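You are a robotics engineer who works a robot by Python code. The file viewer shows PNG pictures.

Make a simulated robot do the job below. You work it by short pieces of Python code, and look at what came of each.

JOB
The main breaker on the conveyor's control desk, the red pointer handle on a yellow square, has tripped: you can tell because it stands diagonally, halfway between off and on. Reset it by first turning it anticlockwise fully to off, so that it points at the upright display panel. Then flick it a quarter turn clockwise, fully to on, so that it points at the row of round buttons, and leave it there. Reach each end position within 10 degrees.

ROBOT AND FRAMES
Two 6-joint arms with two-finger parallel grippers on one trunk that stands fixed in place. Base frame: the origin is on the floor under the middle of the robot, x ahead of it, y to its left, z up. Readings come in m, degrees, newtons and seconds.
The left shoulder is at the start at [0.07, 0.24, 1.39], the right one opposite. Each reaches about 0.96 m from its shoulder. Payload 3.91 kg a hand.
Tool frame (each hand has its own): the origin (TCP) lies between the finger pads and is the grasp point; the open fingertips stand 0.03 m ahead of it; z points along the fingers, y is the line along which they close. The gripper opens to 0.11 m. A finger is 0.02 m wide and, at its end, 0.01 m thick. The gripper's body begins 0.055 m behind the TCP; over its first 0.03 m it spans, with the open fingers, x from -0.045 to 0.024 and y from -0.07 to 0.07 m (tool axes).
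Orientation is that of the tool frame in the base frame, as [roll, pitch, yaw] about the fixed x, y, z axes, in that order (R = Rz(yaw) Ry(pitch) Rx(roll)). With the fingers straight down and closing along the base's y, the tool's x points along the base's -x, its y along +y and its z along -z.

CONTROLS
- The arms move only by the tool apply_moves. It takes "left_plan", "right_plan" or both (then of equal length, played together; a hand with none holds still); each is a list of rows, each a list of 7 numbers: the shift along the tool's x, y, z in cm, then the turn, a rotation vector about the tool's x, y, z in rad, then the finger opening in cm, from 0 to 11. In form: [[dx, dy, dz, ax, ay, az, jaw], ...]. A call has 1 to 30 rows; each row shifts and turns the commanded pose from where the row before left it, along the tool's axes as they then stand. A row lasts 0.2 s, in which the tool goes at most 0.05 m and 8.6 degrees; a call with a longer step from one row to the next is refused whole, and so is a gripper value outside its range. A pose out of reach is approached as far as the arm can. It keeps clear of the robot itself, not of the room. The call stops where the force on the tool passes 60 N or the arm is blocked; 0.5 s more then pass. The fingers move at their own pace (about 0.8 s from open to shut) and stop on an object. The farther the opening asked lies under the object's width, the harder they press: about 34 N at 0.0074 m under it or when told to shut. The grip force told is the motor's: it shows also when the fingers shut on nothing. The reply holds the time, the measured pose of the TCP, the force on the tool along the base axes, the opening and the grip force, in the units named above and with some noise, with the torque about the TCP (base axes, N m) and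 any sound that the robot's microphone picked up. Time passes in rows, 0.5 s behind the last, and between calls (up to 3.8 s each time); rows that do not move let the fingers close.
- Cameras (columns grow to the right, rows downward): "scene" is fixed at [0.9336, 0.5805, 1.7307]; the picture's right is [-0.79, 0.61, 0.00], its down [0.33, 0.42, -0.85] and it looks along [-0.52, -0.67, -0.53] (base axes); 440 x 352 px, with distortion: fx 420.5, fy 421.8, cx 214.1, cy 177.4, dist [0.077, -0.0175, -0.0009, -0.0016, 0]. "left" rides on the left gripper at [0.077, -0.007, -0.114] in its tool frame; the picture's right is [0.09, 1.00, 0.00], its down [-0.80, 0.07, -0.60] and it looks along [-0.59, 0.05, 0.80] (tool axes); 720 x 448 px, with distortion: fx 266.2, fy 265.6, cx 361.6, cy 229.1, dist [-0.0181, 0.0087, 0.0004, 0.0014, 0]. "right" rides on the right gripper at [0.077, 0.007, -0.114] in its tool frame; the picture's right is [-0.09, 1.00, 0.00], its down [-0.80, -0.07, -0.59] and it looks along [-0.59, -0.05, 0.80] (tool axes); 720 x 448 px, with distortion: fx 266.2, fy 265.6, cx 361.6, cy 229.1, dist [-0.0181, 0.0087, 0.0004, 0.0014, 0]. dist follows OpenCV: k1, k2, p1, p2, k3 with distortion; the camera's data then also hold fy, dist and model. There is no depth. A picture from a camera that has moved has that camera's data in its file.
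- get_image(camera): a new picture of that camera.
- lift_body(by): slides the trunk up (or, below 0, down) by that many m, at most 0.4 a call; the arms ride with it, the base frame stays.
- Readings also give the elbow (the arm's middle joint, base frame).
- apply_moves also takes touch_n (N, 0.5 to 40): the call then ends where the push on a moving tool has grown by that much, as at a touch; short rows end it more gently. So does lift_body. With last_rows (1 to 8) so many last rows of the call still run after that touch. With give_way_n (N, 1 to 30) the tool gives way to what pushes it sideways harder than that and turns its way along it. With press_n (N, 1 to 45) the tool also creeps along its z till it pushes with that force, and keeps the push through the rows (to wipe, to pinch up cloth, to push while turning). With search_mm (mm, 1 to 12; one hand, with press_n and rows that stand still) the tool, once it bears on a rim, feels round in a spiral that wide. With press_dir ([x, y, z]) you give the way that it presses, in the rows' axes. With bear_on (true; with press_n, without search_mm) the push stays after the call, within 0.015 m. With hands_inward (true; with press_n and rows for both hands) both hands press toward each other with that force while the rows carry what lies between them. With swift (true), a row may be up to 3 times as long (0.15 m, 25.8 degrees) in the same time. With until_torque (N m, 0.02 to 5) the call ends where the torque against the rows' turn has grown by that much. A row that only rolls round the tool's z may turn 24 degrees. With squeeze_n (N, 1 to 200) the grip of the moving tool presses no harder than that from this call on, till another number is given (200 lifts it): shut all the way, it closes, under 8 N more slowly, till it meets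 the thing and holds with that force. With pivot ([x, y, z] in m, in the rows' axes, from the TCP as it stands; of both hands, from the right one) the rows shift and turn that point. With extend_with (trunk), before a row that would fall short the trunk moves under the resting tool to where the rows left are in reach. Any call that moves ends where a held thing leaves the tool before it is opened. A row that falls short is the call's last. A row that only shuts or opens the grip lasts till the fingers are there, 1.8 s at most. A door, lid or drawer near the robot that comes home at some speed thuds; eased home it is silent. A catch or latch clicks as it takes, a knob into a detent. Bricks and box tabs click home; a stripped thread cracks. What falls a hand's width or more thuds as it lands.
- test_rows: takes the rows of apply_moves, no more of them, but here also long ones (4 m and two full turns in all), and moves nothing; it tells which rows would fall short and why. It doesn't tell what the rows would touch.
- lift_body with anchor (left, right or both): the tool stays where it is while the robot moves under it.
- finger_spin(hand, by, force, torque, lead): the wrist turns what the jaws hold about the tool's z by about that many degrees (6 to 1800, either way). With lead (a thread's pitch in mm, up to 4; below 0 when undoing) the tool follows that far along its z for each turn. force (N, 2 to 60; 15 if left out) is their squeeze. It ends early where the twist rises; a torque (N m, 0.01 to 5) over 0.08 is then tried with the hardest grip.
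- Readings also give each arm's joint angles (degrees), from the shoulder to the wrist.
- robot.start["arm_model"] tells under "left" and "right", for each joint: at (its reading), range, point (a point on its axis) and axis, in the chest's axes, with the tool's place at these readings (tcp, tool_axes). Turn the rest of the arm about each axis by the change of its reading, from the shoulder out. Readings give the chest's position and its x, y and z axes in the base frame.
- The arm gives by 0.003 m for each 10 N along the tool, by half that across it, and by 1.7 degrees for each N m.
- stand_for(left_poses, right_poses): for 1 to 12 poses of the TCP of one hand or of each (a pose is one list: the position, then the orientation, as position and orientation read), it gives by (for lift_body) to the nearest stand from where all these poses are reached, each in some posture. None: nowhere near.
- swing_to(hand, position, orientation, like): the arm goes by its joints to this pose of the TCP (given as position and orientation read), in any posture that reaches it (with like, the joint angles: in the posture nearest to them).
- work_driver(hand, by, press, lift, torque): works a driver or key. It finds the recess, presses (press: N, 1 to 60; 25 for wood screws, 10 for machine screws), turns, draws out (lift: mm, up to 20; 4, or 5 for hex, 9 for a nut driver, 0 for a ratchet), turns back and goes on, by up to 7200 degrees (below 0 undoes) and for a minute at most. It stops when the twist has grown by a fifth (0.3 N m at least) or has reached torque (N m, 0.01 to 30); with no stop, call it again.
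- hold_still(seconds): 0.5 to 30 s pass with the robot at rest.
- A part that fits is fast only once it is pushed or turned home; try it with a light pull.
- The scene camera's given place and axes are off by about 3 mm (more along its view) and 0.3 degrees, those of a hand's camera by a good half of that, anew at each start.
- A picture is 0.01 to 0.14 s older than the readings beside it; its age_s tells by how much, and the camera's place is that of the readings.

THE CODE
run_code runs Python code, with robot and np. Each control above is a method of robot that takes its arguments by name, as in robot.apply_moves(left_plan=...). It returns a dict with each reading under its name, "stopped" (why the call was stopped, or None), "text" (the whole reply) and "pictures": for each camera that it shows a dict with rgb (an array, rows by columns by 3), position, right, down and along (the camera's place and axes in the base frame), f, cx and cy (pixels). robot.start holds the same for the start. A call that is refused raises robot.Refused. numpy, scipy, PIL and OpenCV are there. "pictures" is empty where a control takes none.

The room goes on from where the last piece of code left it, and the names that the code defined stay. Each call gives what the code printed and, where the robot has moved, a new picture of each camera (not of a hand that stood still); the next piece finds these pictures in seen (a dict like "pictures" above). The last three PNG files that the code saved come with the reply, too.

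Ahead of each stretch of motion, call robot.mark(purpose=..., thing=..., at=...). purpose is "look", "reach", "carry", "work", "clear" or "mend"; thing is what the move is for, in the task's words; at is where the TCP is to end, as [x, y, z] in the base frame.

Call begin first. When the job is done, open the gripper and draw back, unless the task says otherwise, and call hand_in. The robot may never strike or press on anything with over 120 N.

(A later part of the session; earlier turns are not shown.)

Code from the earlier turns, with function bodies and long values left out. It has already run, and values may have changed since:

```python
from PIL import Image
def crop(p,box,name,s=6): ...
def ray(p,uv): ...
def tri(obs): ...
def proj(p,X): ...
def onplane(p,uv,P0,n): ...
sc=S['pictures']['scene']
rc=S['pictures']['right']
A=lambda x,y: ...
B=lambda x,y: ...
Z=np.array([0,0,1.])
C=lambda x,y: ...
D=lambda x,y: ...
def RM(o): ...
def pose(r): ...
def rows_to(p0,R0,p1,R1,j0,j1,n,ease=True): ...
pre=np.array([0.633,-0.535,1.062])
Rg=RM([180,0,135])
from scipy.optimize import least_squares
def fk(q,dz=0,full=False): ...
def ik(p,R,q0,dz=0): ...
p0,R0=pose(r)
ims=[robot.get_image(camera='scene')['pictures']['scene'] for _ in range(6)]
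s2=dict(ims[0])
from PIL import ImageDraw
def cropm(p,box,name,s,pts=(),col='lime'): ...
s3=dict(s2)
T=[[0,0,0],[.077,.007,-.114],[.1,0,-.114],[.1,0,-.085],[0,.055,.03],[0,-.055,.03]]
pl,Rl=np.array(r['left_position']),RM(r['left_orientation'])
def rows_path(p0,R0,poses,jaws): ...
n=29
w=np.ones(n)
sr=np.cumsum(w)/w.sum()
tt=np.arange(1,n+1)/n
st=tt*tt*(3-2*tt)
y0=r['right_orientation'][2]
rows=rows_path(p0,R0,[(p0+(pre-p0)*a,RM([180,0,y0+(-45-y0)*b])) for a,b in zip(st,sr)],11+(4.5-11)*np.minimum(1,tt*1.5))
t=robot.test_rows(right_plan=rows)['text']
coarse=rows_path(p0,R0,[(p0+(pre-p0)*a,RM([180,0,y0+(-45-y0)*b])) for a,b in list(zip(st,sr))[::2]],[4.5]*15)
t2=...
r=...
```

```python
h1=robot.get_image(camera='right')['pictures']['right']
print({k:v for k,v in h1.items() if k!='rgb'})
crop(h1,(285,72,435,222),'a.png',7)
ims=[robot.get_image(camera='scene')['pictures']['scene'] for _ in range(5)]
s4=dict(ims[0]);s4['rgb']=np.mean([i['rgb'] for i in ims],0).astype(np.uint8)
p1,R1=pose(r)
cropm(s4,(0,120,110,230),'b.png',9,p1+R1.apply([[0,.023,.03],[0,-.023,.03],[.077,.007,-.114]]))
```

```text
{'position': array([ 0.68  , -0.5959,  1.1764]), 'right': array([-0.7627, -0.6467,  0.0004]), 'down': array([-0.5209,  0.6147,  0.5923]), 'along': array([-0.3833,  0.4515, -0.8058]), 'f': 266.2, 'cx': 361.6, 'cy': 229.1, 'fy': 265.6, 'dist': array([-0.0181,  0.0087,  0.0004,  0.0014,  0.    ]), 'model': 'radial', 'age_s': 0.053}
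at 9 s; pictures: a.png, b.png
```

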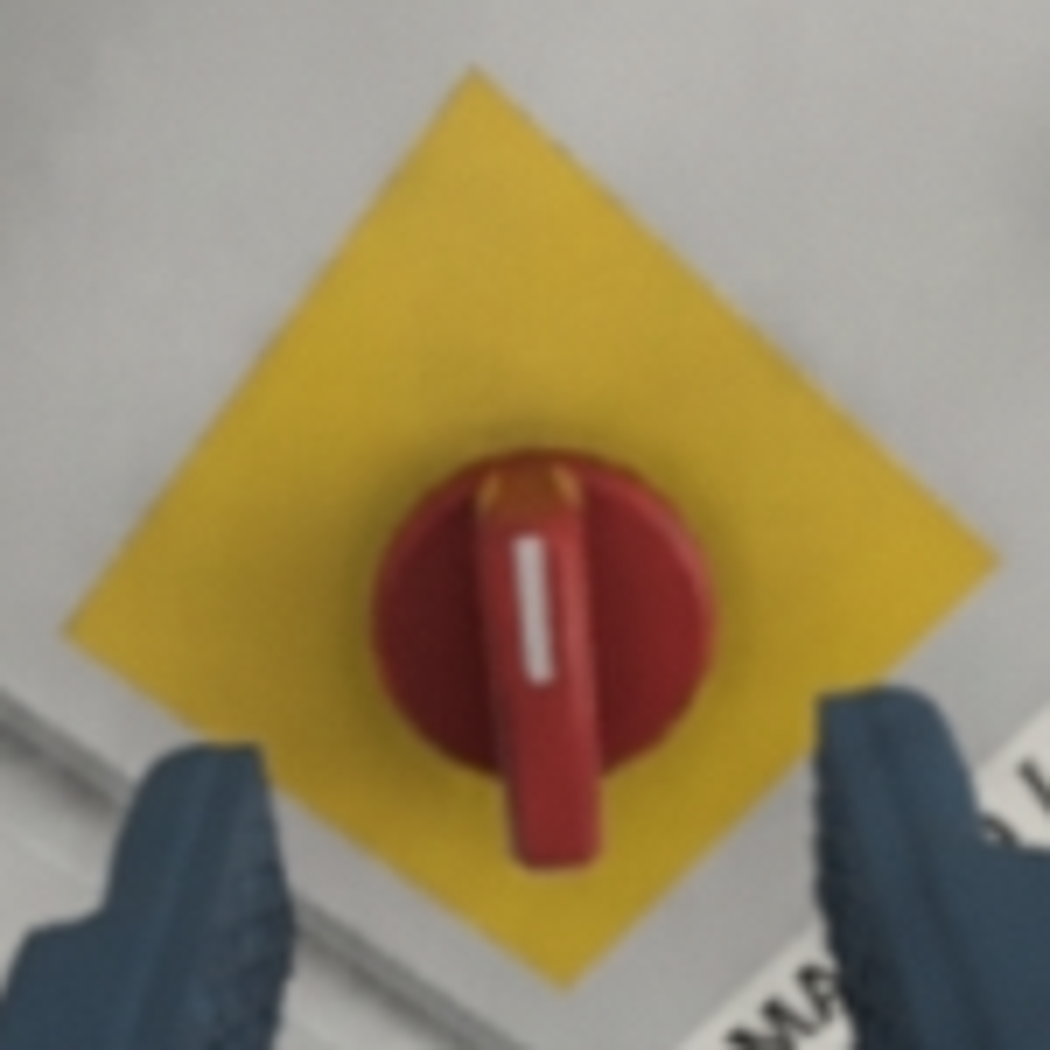

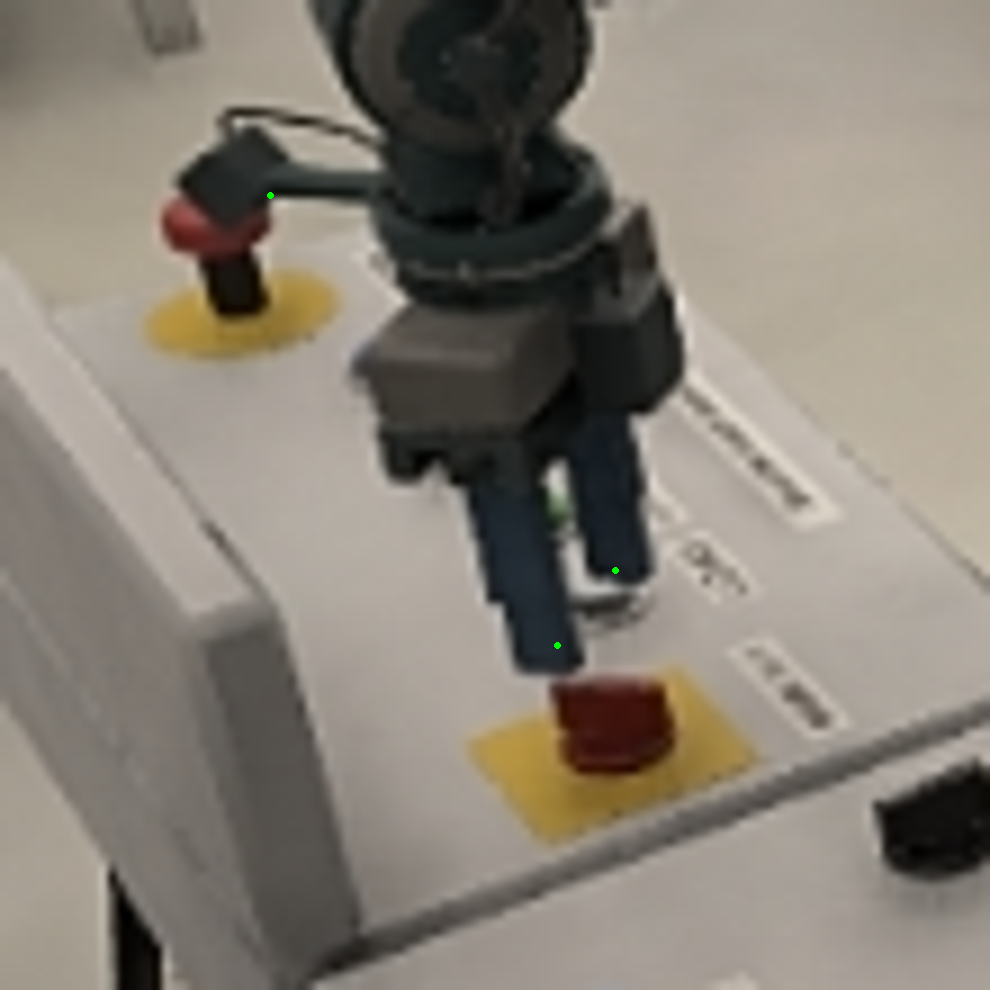

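```python
E=lambda x,y:(285+(x+.5)/7-.5,72+(y+.5)/7-.5)
hc=[E(1003,560),E(565,995),E(60,632),E(474,62)]
print(tri([(h1,hc[0]),(rc,B(263,456))]),tri([(h1,hc[1]),(rc,B(535,432))]))
for a,q in zip(hc,[(610,175),(795,388),(315,582),(130,355)]): print(tri([(h1,a),(sc,C(*q))]))
print('disc',tri([(h1,E(544,615)),(rc,B(420,555))]),tri([(h1,E(544,615)),(sc,C(472,335))]))
print('top rear',tri([(h1,E(556,865)),(sc,C(575,215))]),'top front',tri([(h1,E(528,515)),(sc,C(320,215))]))
for z in (.973,.975,.977):
    cs=np.array([onplane(h1,a,Z*z,Z) for a in hc]);print(z,cs.mean(0),[ (np.linalg.norm(d).round(4),np.degrees(np.arctan2(d[1],d[0])).round(1)) for d in np.roll(cs,-1,0)-cs])
for z in (.980,.983,.986):
    P=np.array([onplane(h1,E(*q),Z*z,Z) for q in [(371,625),(717,612),(545,447),(420,497),(665,497),(425,742),(665,735)]])
    s=least_squares(lambda x:np.linalg.norm(P[:,:2]-x[:2],axis=1)-x[2],[.63,-.53,.02]);print('disc',z,s.x)
for z in (1.0,1.004,1.008):
    a,b,c1,c2=[onplane(h1,E(*q),Z*z,Z) for q in [(528,510),(556,870),(492,690),(596,685)]];print(z,(a+b)/2,np.linalg.norm(a-b),np.degrees(np.arctan2(*(a-b)[1::-1])),np.linalg.norm(c1-c2))
# fingertips in the tool frame
for q in [(258,746),(820,697),(295,915),(815,880)]:
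    print(R1.inv().apply(onplane(h1,E(*q),p1-Z*.03,Z)-p1))
print('panel foot',onplane(h1,(212,124),Z*.975,Z),'top',tri([(h1,(58,220)),(sc,A(180,402))]),tri([(h1,(20,220)),(sc,A(130,415))]))
```

```text
(array([ 0.5949, -0.5724,  0.9775]), [np.float64(0.0011243178479052442), np.float64(0.0011243178479049913)]) (array([ 0.5939, -0.499 ,  0.9771]), [np.float64(0.00035457473928811203), np.float64(0.00035457473928817074)])
(array([ 0.594 , -0.5731,  0.9741]), [np.float64(0.0009082285696849441), np.float64(0.0009082285696847183)])
(array([ 0.5947, -0.4988,  0.9753]), [np.float64(0.001610236570631921), np.float64(0.0016102365706318147)])
(array([ 0.6695, -0.4978,  0.973 ]), [np.float64(0.0010258796252315306), np.float64(0.0010258796252316379)])
(array([ 0.6697, -0.573 ,  0.9721]), [np.float64(0.0009724692805659693), np.float64(0.0009724692805661882)])
disc (array([ 0.6298, -0.5362,  0.9805]), [np.float64(0.0009801593701675862), np.float64(0.000980159370167549)]) (array([ 0.6298, -0.5367,  0.9787]), [np.float64(0.0008239540932041347), np.float64(0.0008239540932041332)])
top rear (array([ 0.6158, -0.5232,  1.0018]), [np.float64(6.978702930891525e-05), np.float64(6.978702930875169e-05)]) top front (array([ 0.6435, -0.5498,  1.    ]), [np.float64(0.0013966171121735725), np.float64(0.0013966171121735915)])
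0.973 [ 0.6304 -0.5352  0.973 ] [(np.float64(0.0756), np.float64(90.4)), (np.float64(0.0765), np.float64(-0.2)), (np.float64(0.0754), np.float64(-89.8)), (np.float64(0.0762), np.float64(180.0))]
0.975 [ 0.6309 -0.5358  0.975 ] [(np.float64(0.0748), np.float64(90.4)), (np.float64(0.0758), np.float64(-0.2)), (np.float64(0.0746), np.float64(-89.8)), (np.float64(0.0755), np.float64(180.0))]
0.977 [ 0.6314 -0.5364  0.977 ] [(np.float64(0.0741), np.float64(90.4)), (np.float64(0.075), np.float64(-0.2)), (np.float64(0.0739), np.float64(-89.8)), (np.float64(0.0747), np.float64(180.0))]
disc 0.98 [ 0.6286 -0.536   0.0192]
disc 0.983 [ 0.6294 -0.5369  0.0189]
disc 0.986 [ 0.6302 -0.5379  0.0186]
1.0 [ 0.6286 -0.536   1.    ] 0.039248006039639086 -45.47147333403719 0.010516552672132966
1.004 [ 0.6298 -0.5373  1.004 ] 0.0383580285784227 -45.47147333403723 0.010278082089998513
1.008 [ 0.631  -0.5387  1.008 ] 0.0374680511172064 -45.47147333403714 0.0100396115078639
[ 0.0102 -0.0212  0.03  ]
[0.0105 0.0262 0.03  ]
[-0.0065 -0.0207  0.03  ]
[-0.0069  0.0258  0.03  ]
panel foot [ 0.7298 -0.4852  0.975 ] top (array([ 0.7309, -0.4858,  1.099 ]), [np.float64(0.0024316370876150653), np.float64(0.0024316370876150046)]) (array([ 0.7466, -0.4799,  1.1012]), [np.float64(0.008882514077524162), np.float64(0.008882514077524039)])
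at 9 s; pictures: none, as the robot has not moved
```

```python
G=np.array([0.6305,-0.5346,1.0165]);Rg=RM([180,0,-45])
robot.mark(purpose="reach",thing="main breaker handle",at=G.tolist())
r=robot.apply_moves(right_plan=rows_to(p1,R1,G,Rg,4.5,2.6,9,ease=False),touch_n=6)
def show(r):
    for k in ('stopped','t','right_position','right_orientation','right_contact_force','right_wrist_torque','right_grip_width','right_finger_force','right_joint angles'): print(k,r[k])
    print([l for l in r['text'].split('\n') if not l.startswith(('left','right','chest','trunk','t:'))])
show(r)
h2=robot.get_image(camera='right')['pictures']['right'];crop(h2,(285,110,435,260),'a.png',7)
```

```text
stopped None
t 11.8
right_position [0.6314, -0.5348, 1.0188]
right_orientation [179.8, 0.1, -45.2]
right_contact_force [1.2, 0.2, 0.5]
right_wrist_torque [-0.02, -0.01, 0.01]
right_grip_width 0.0262
right_finger_force 0.1
right_joint angles [-51.1, 145.1, 0.0, 76.3, -27.7, 50.8, 35.1]
[]
at 12 s; pictures: scene, right, a.png
```

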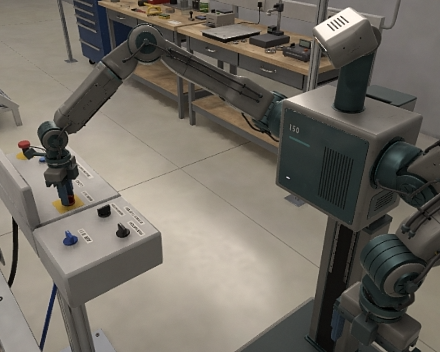

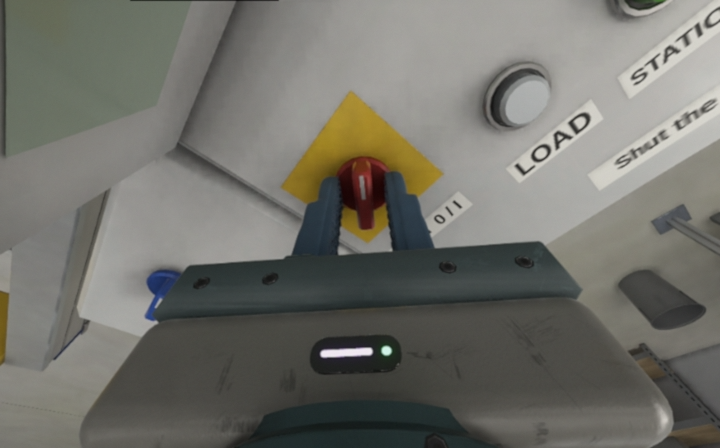

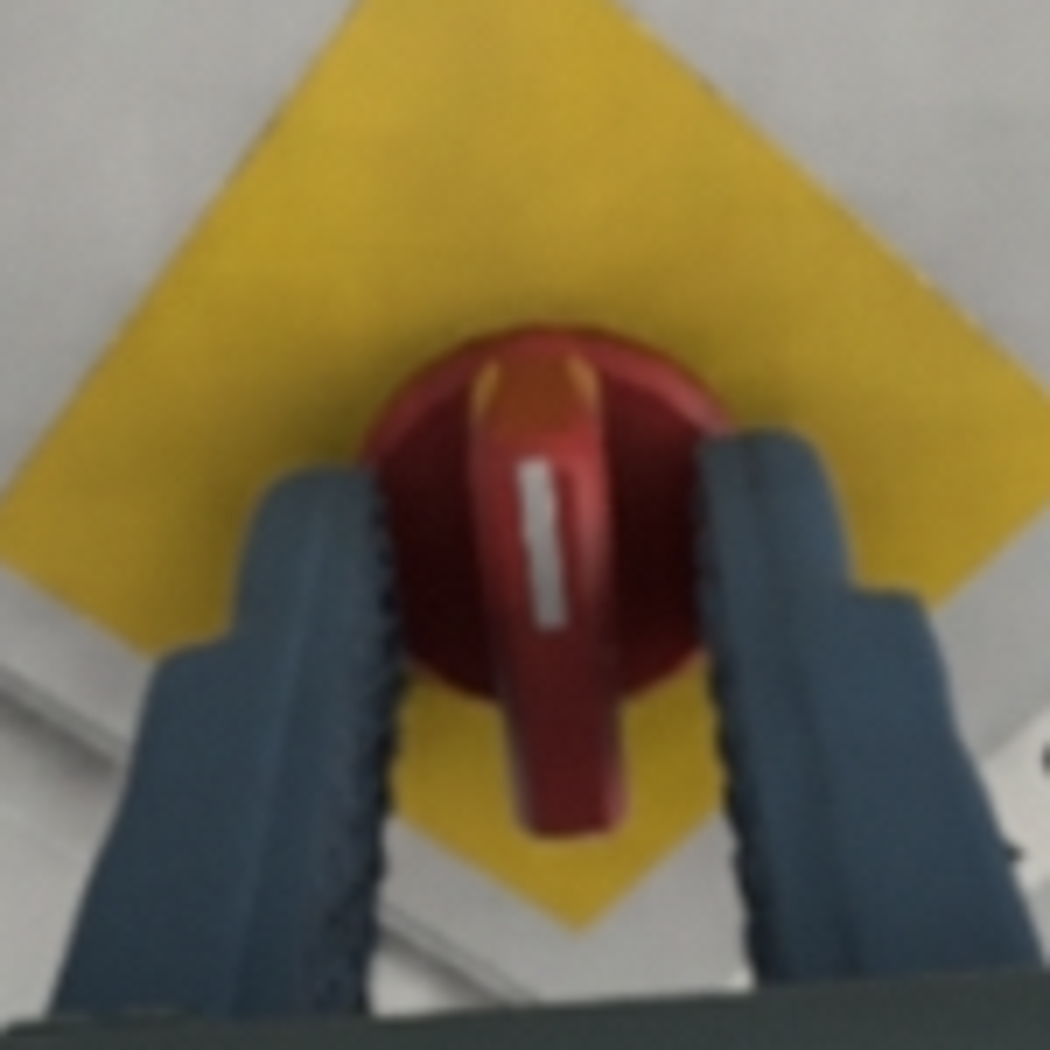

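```python
F=lambda x,y:(285+(x+.5)/7-.5,110+(y+.5)/7-.5)
p2,R2=pose(r)
P=np.array([onplane(h2,F(*q),Z*.981,Z) for q in [(365,445),(735,425),(550,324),(440,357),(660,350),(430,675),(680,668)]])
s=least_squares(lambda x:np.linalg.norm(P[:,:2]-x[:2],axis=1)-x[2],[.63,-.53,.02]);print('disc',s.x,R2.inv().apply(np.r_[s.x[:2],.981]-p2))
print('mark inner end',R2.inv().apply(onplane(h2,F(550,630),Z*1.002,Z)-p2))
robot.mark(purpose="reach",thing="main breaker handle",at=G.tolist())
r=robot.apply_moves(right_plan=[[0,0,0,0,0,0,0]]);show(r)
```

```text
disc [ 0.6303 -0.5358  0.0189] [-0.      0.0014  0.0378]
mark inner end [0.0019 0.0011 0.0168]
stopped None
t 13.5
right_position [0.6302, -0.5349, 1.0192]
right_orientation [180.0, 0.2, -45.2]
right_contact_force [-2.0, -2.6, 0.1]
right_wrist_torque [0.07, 0.19, 0.03]
right_grip_width 0.01
right_finger_force 34.2
right_joint angles [-51.0, 145.0, 0.0, 76.5, -27.7, 50.6, 35.0]
[]
at 14 s; pictures: scene, right
```

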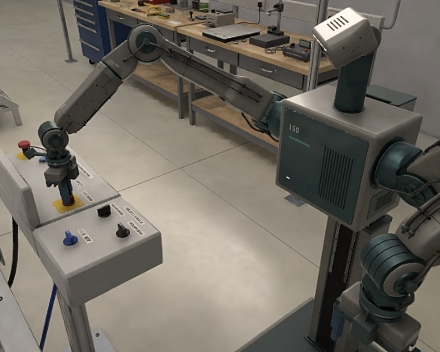

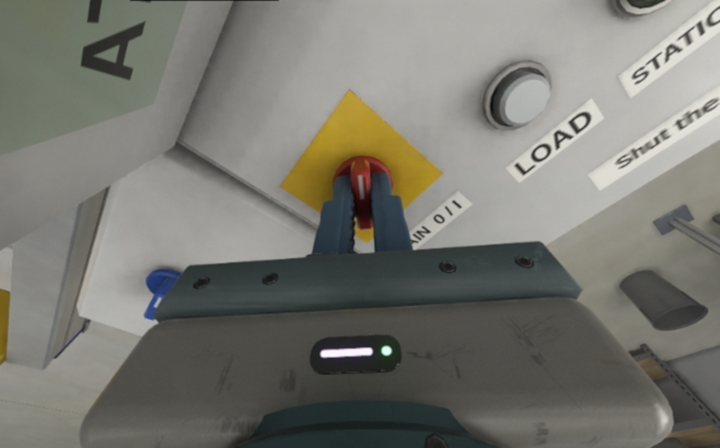

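```python
robot.mark(purpose="work",thing="main breaker handle, anticlockwise to off",at=[0.6305,-0.5348,1.019])
steps=[3,6,7,7,7,6,4.5,3,1.7]
r=robot.apply_moves(right_plan=[[0,0,0,0,0,-float(np.radians(a)),0] for a in steps],until_torque=0.8);show(r)
h3=robot.get_image(camera='right')['pictures']['right'];crop(h3,(285,100,435,250),'a.png',7)
```

```text
stopped None
t 15.8
right_position [0.6301, -0.5351, 1.0192]
right_orientation [180.0, 0.2, -0.1]
right_contact_force [-3.0, -2.4, 1.0]
right_wrist_torque [-0.26, 0.14, -0.05]
right_grip_width 0.01
right_finger_force 34.4
right_joint angles [-51.1, 145.1, 0.0, 76.4, -27.8, 50.7, -10.0]
['heard: click']
at 16 s; pictures: scene, right, a.png
```

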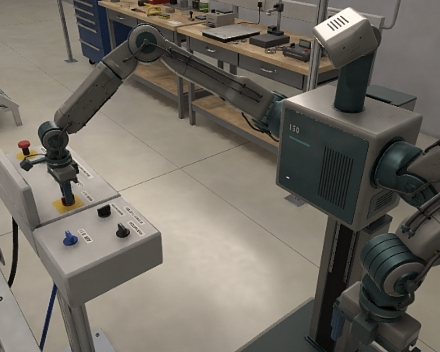

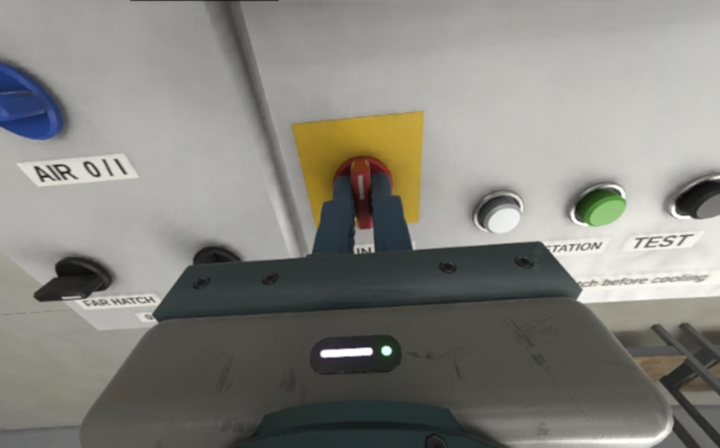

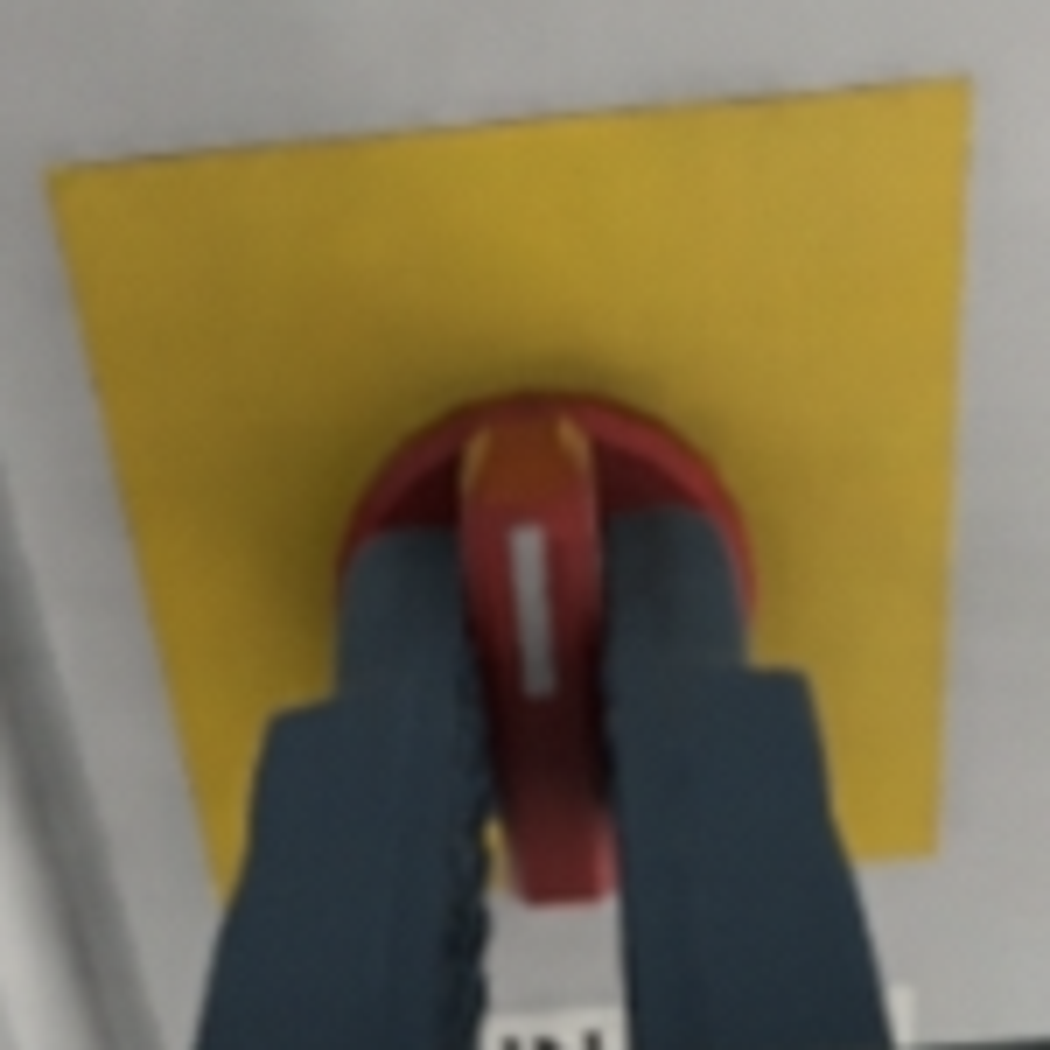

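```python
H=lambda x,y:(285+(x+.5)/7-.5,100+(y+.5)/7-.5)
a,b=[onplane(h3,H(*q),Z*1.002,Z) for q in [(530,510),(565,902)]];print('off angle',np.degrees(np.arctan2(*(a-b)[1::-1])))
robot.mark(purpose="work",thing="main breaker handle, quarter turn clockwise to on",at=[0.6305,-0.5348,1.019])
steps=[8,16,20,20,14,8,4]
r=robot.apply_moves(right_plan=[[0,0,0,0,0,float(np.radians(a)),0] for a in steps],until_torque=0.9);show(r)
h4=robot.get_image(camera='right')['pictures']['right'];crop(h4,(285,100,435,250),'a.png',7)
```

```text
off angle -0.48323521565315886
stopped None
t 17.7
right_position [0.6304, -0.5348, 1.0192]
right_orientation [180.0, 0.2, -89.7]
right_contact_force [-2.3, -1.0, 0.0]
right_wrist_torque [-0.06, -0.05, 0.03]
right_grip_width 0.01
right_finger_force 33.8
right_joint angles [-51.0, 144.9, 0.0, 76.5, -27.6, 50.5, 79.5]
['heard: click']
at 18 s; pictures: scene, right, a.png
```

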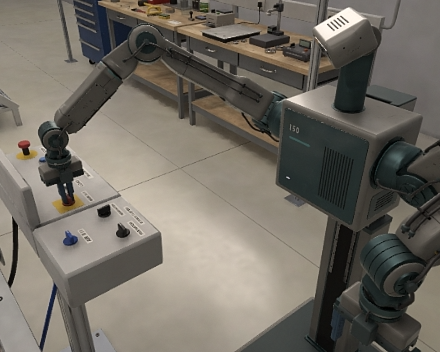

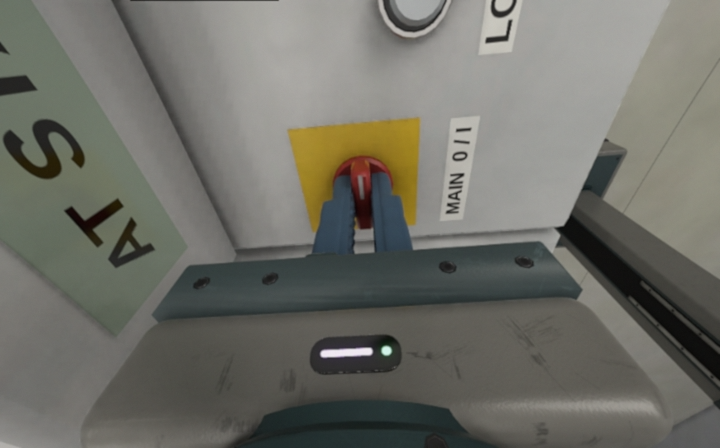

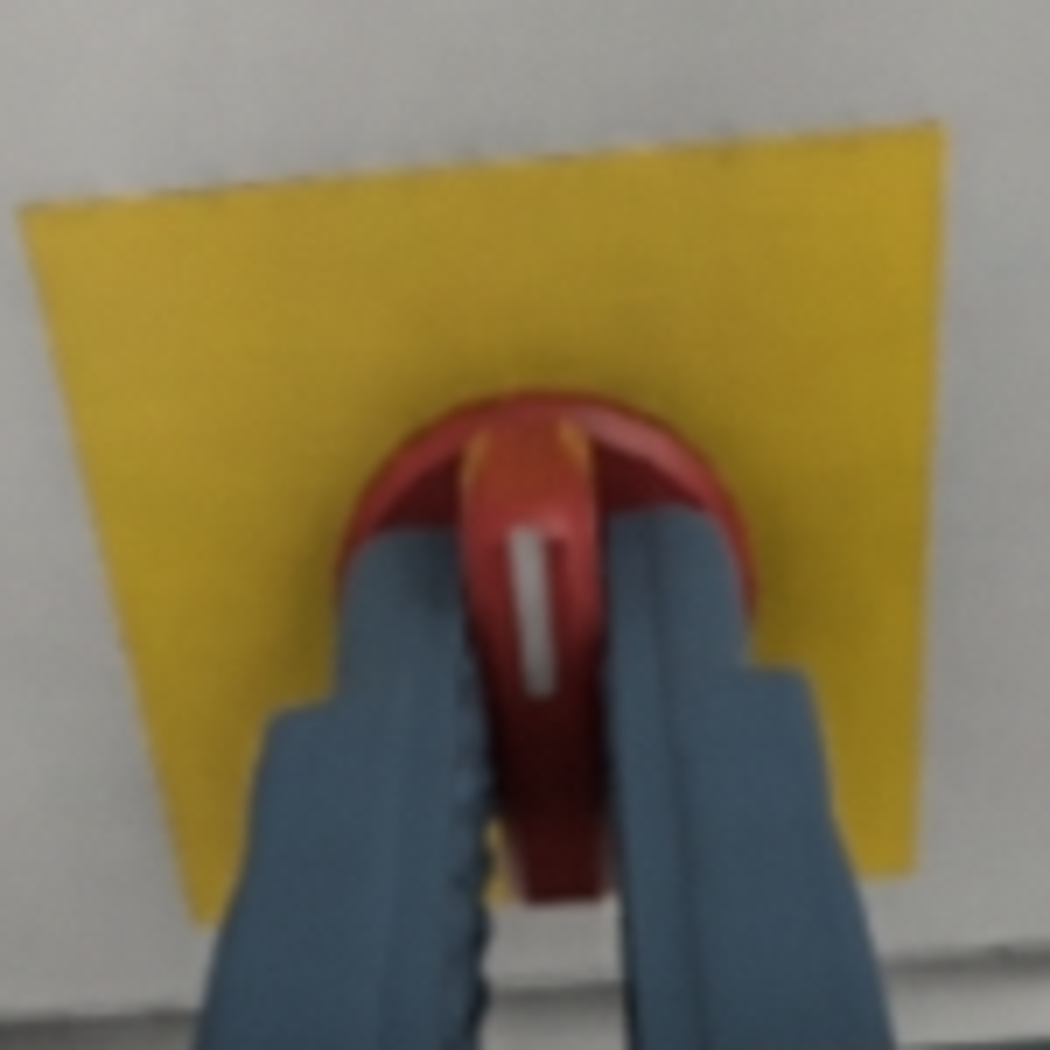

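```python
p3,R3=pose(r);end=np.array([0.585,-0.525,1.15])
n=8;tt=np.arange(1,n+1)/n;st=tt*tt*(3-2*tt)
poses=[(p3+np.r_[(end-p3)[:2]*s**2.5,(end-p3)[2]*s],R3) for s in st]
rows=rows_path(p3,R3,poses,np.linspace(4,8,n))
t=robot.test_rows(right_plan=rows)['text'];print(t)
if 'fall short' not in t:
    robot.mark(purpose="clear",thing="main breaker handle",at=end.tolist())
    r=robot.apply_moves(right_plan=[[0,0,0,0,0,0,4]]);print(r['right_grip_width'],r['stopped'],'heard' in r['text'])
    if r['right_grip_width']>0.02:
        r=robot.apply_moves(right_plan=rows);show(r)
h5=robot.get_image(camera='right')['pictures']['right'];u,v=proj(h5,[.6305,-.535,.99])[0].astype(int);print(u,v)
crop(h5,(u-60,v-55,u+60,v+55),'a.png',8)
crop(robot.get_image(camera='scene')['pictures']['scene'],(0,120,180,300),'b.png',6)
```

```text
every row is in reach
0.0397 None False
stopped None
t 21.2
right_position [0.5852, -0.5231, 1.1476]
right_orientation [-179.7, 0.1, -89.9]
right_contact_force [-0.7, 0.6, 0.0]
right_wrist_torque [0.03, 0.01, -0.02]
right_grip_width 0.0796
right_finger_force 0.1
right_joint angles [-31.7, 141.8, 0.0, 85.3, -36.4, 61.7, 86.4]
[]
314 123
at 21 s; pictures: scene, right, a.png, b.png
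```

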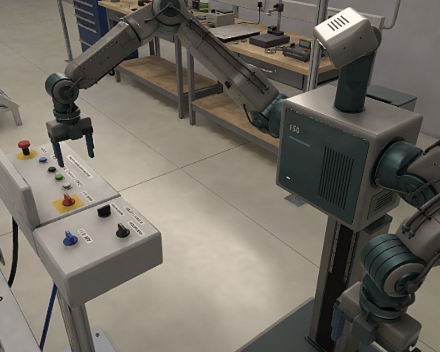

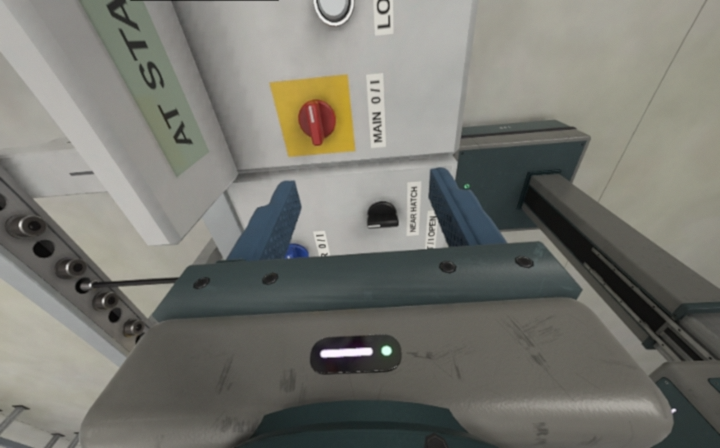

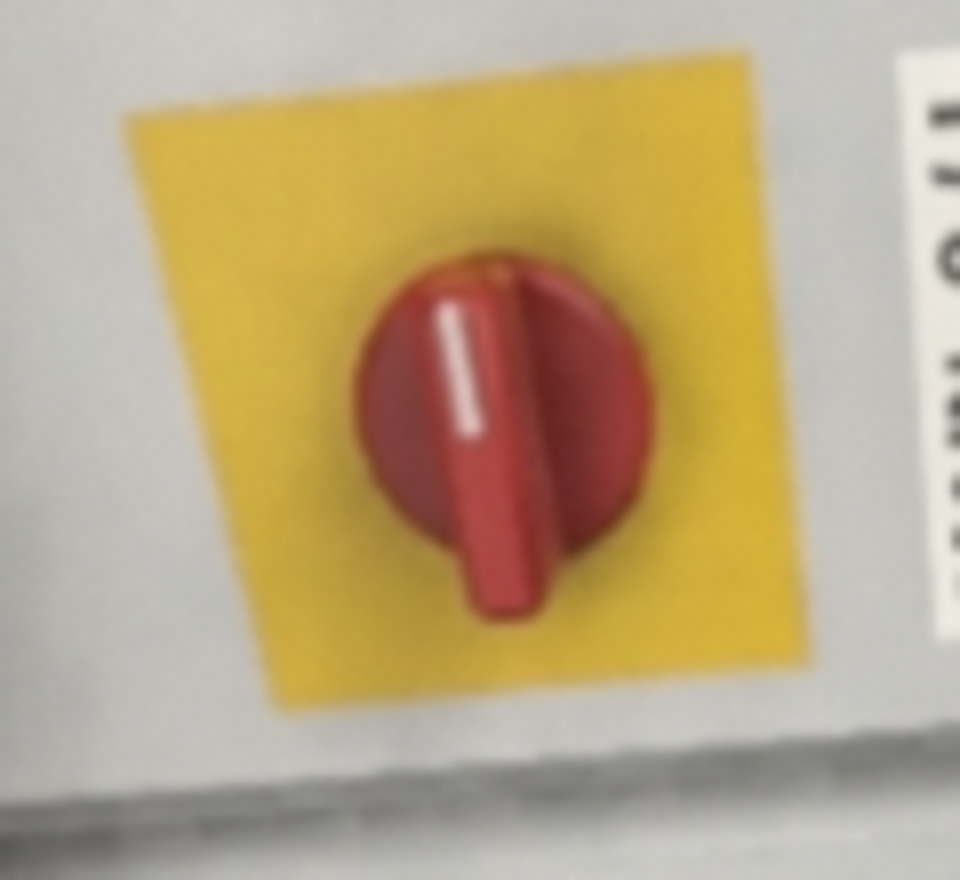

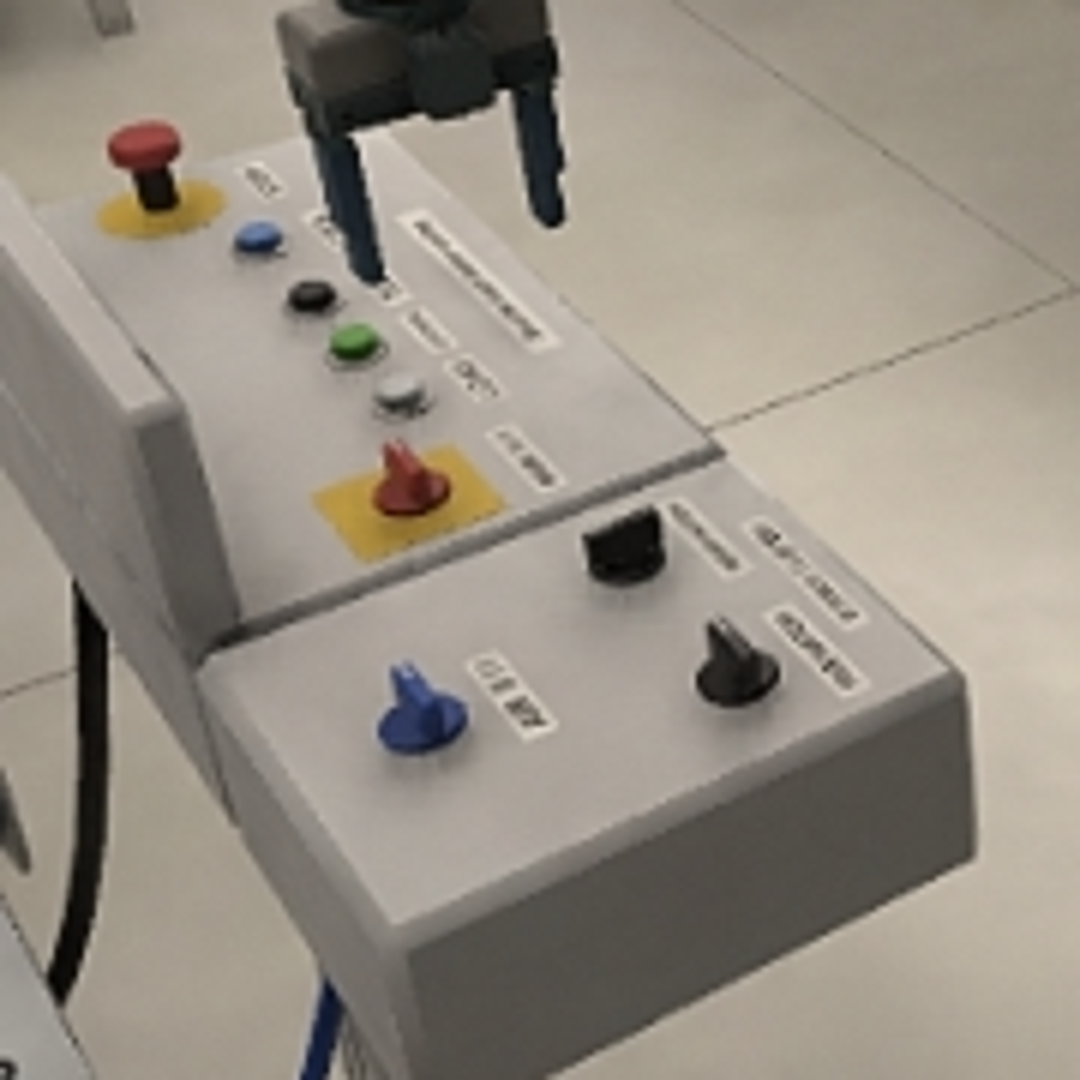

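```python
K=lambda x,y:(u-60+(x+.5)/8-.5,v-55+(y+.5)/8-.5)
for nm,z,qs in [('handle',1.002,[(447,300),(506,615)]),('square edge',.975,[(750,48),(812,662)]),('square edge',.975,[(122,115),(278,714)])]:
    a,b=[onplane(h5,K(*q),Z*z,Z) for q in qs];print(nm,np.degrees(np.arctan2(*(a-b)[1::-1])))
```

```text
handle -89.87892335819429
square edge -90.02584366353248
square edge -89.7232916532296
at 21 s; pictures: none, as the robot has not moved
```

Request:
hand_in()

```text
Handed in.
```

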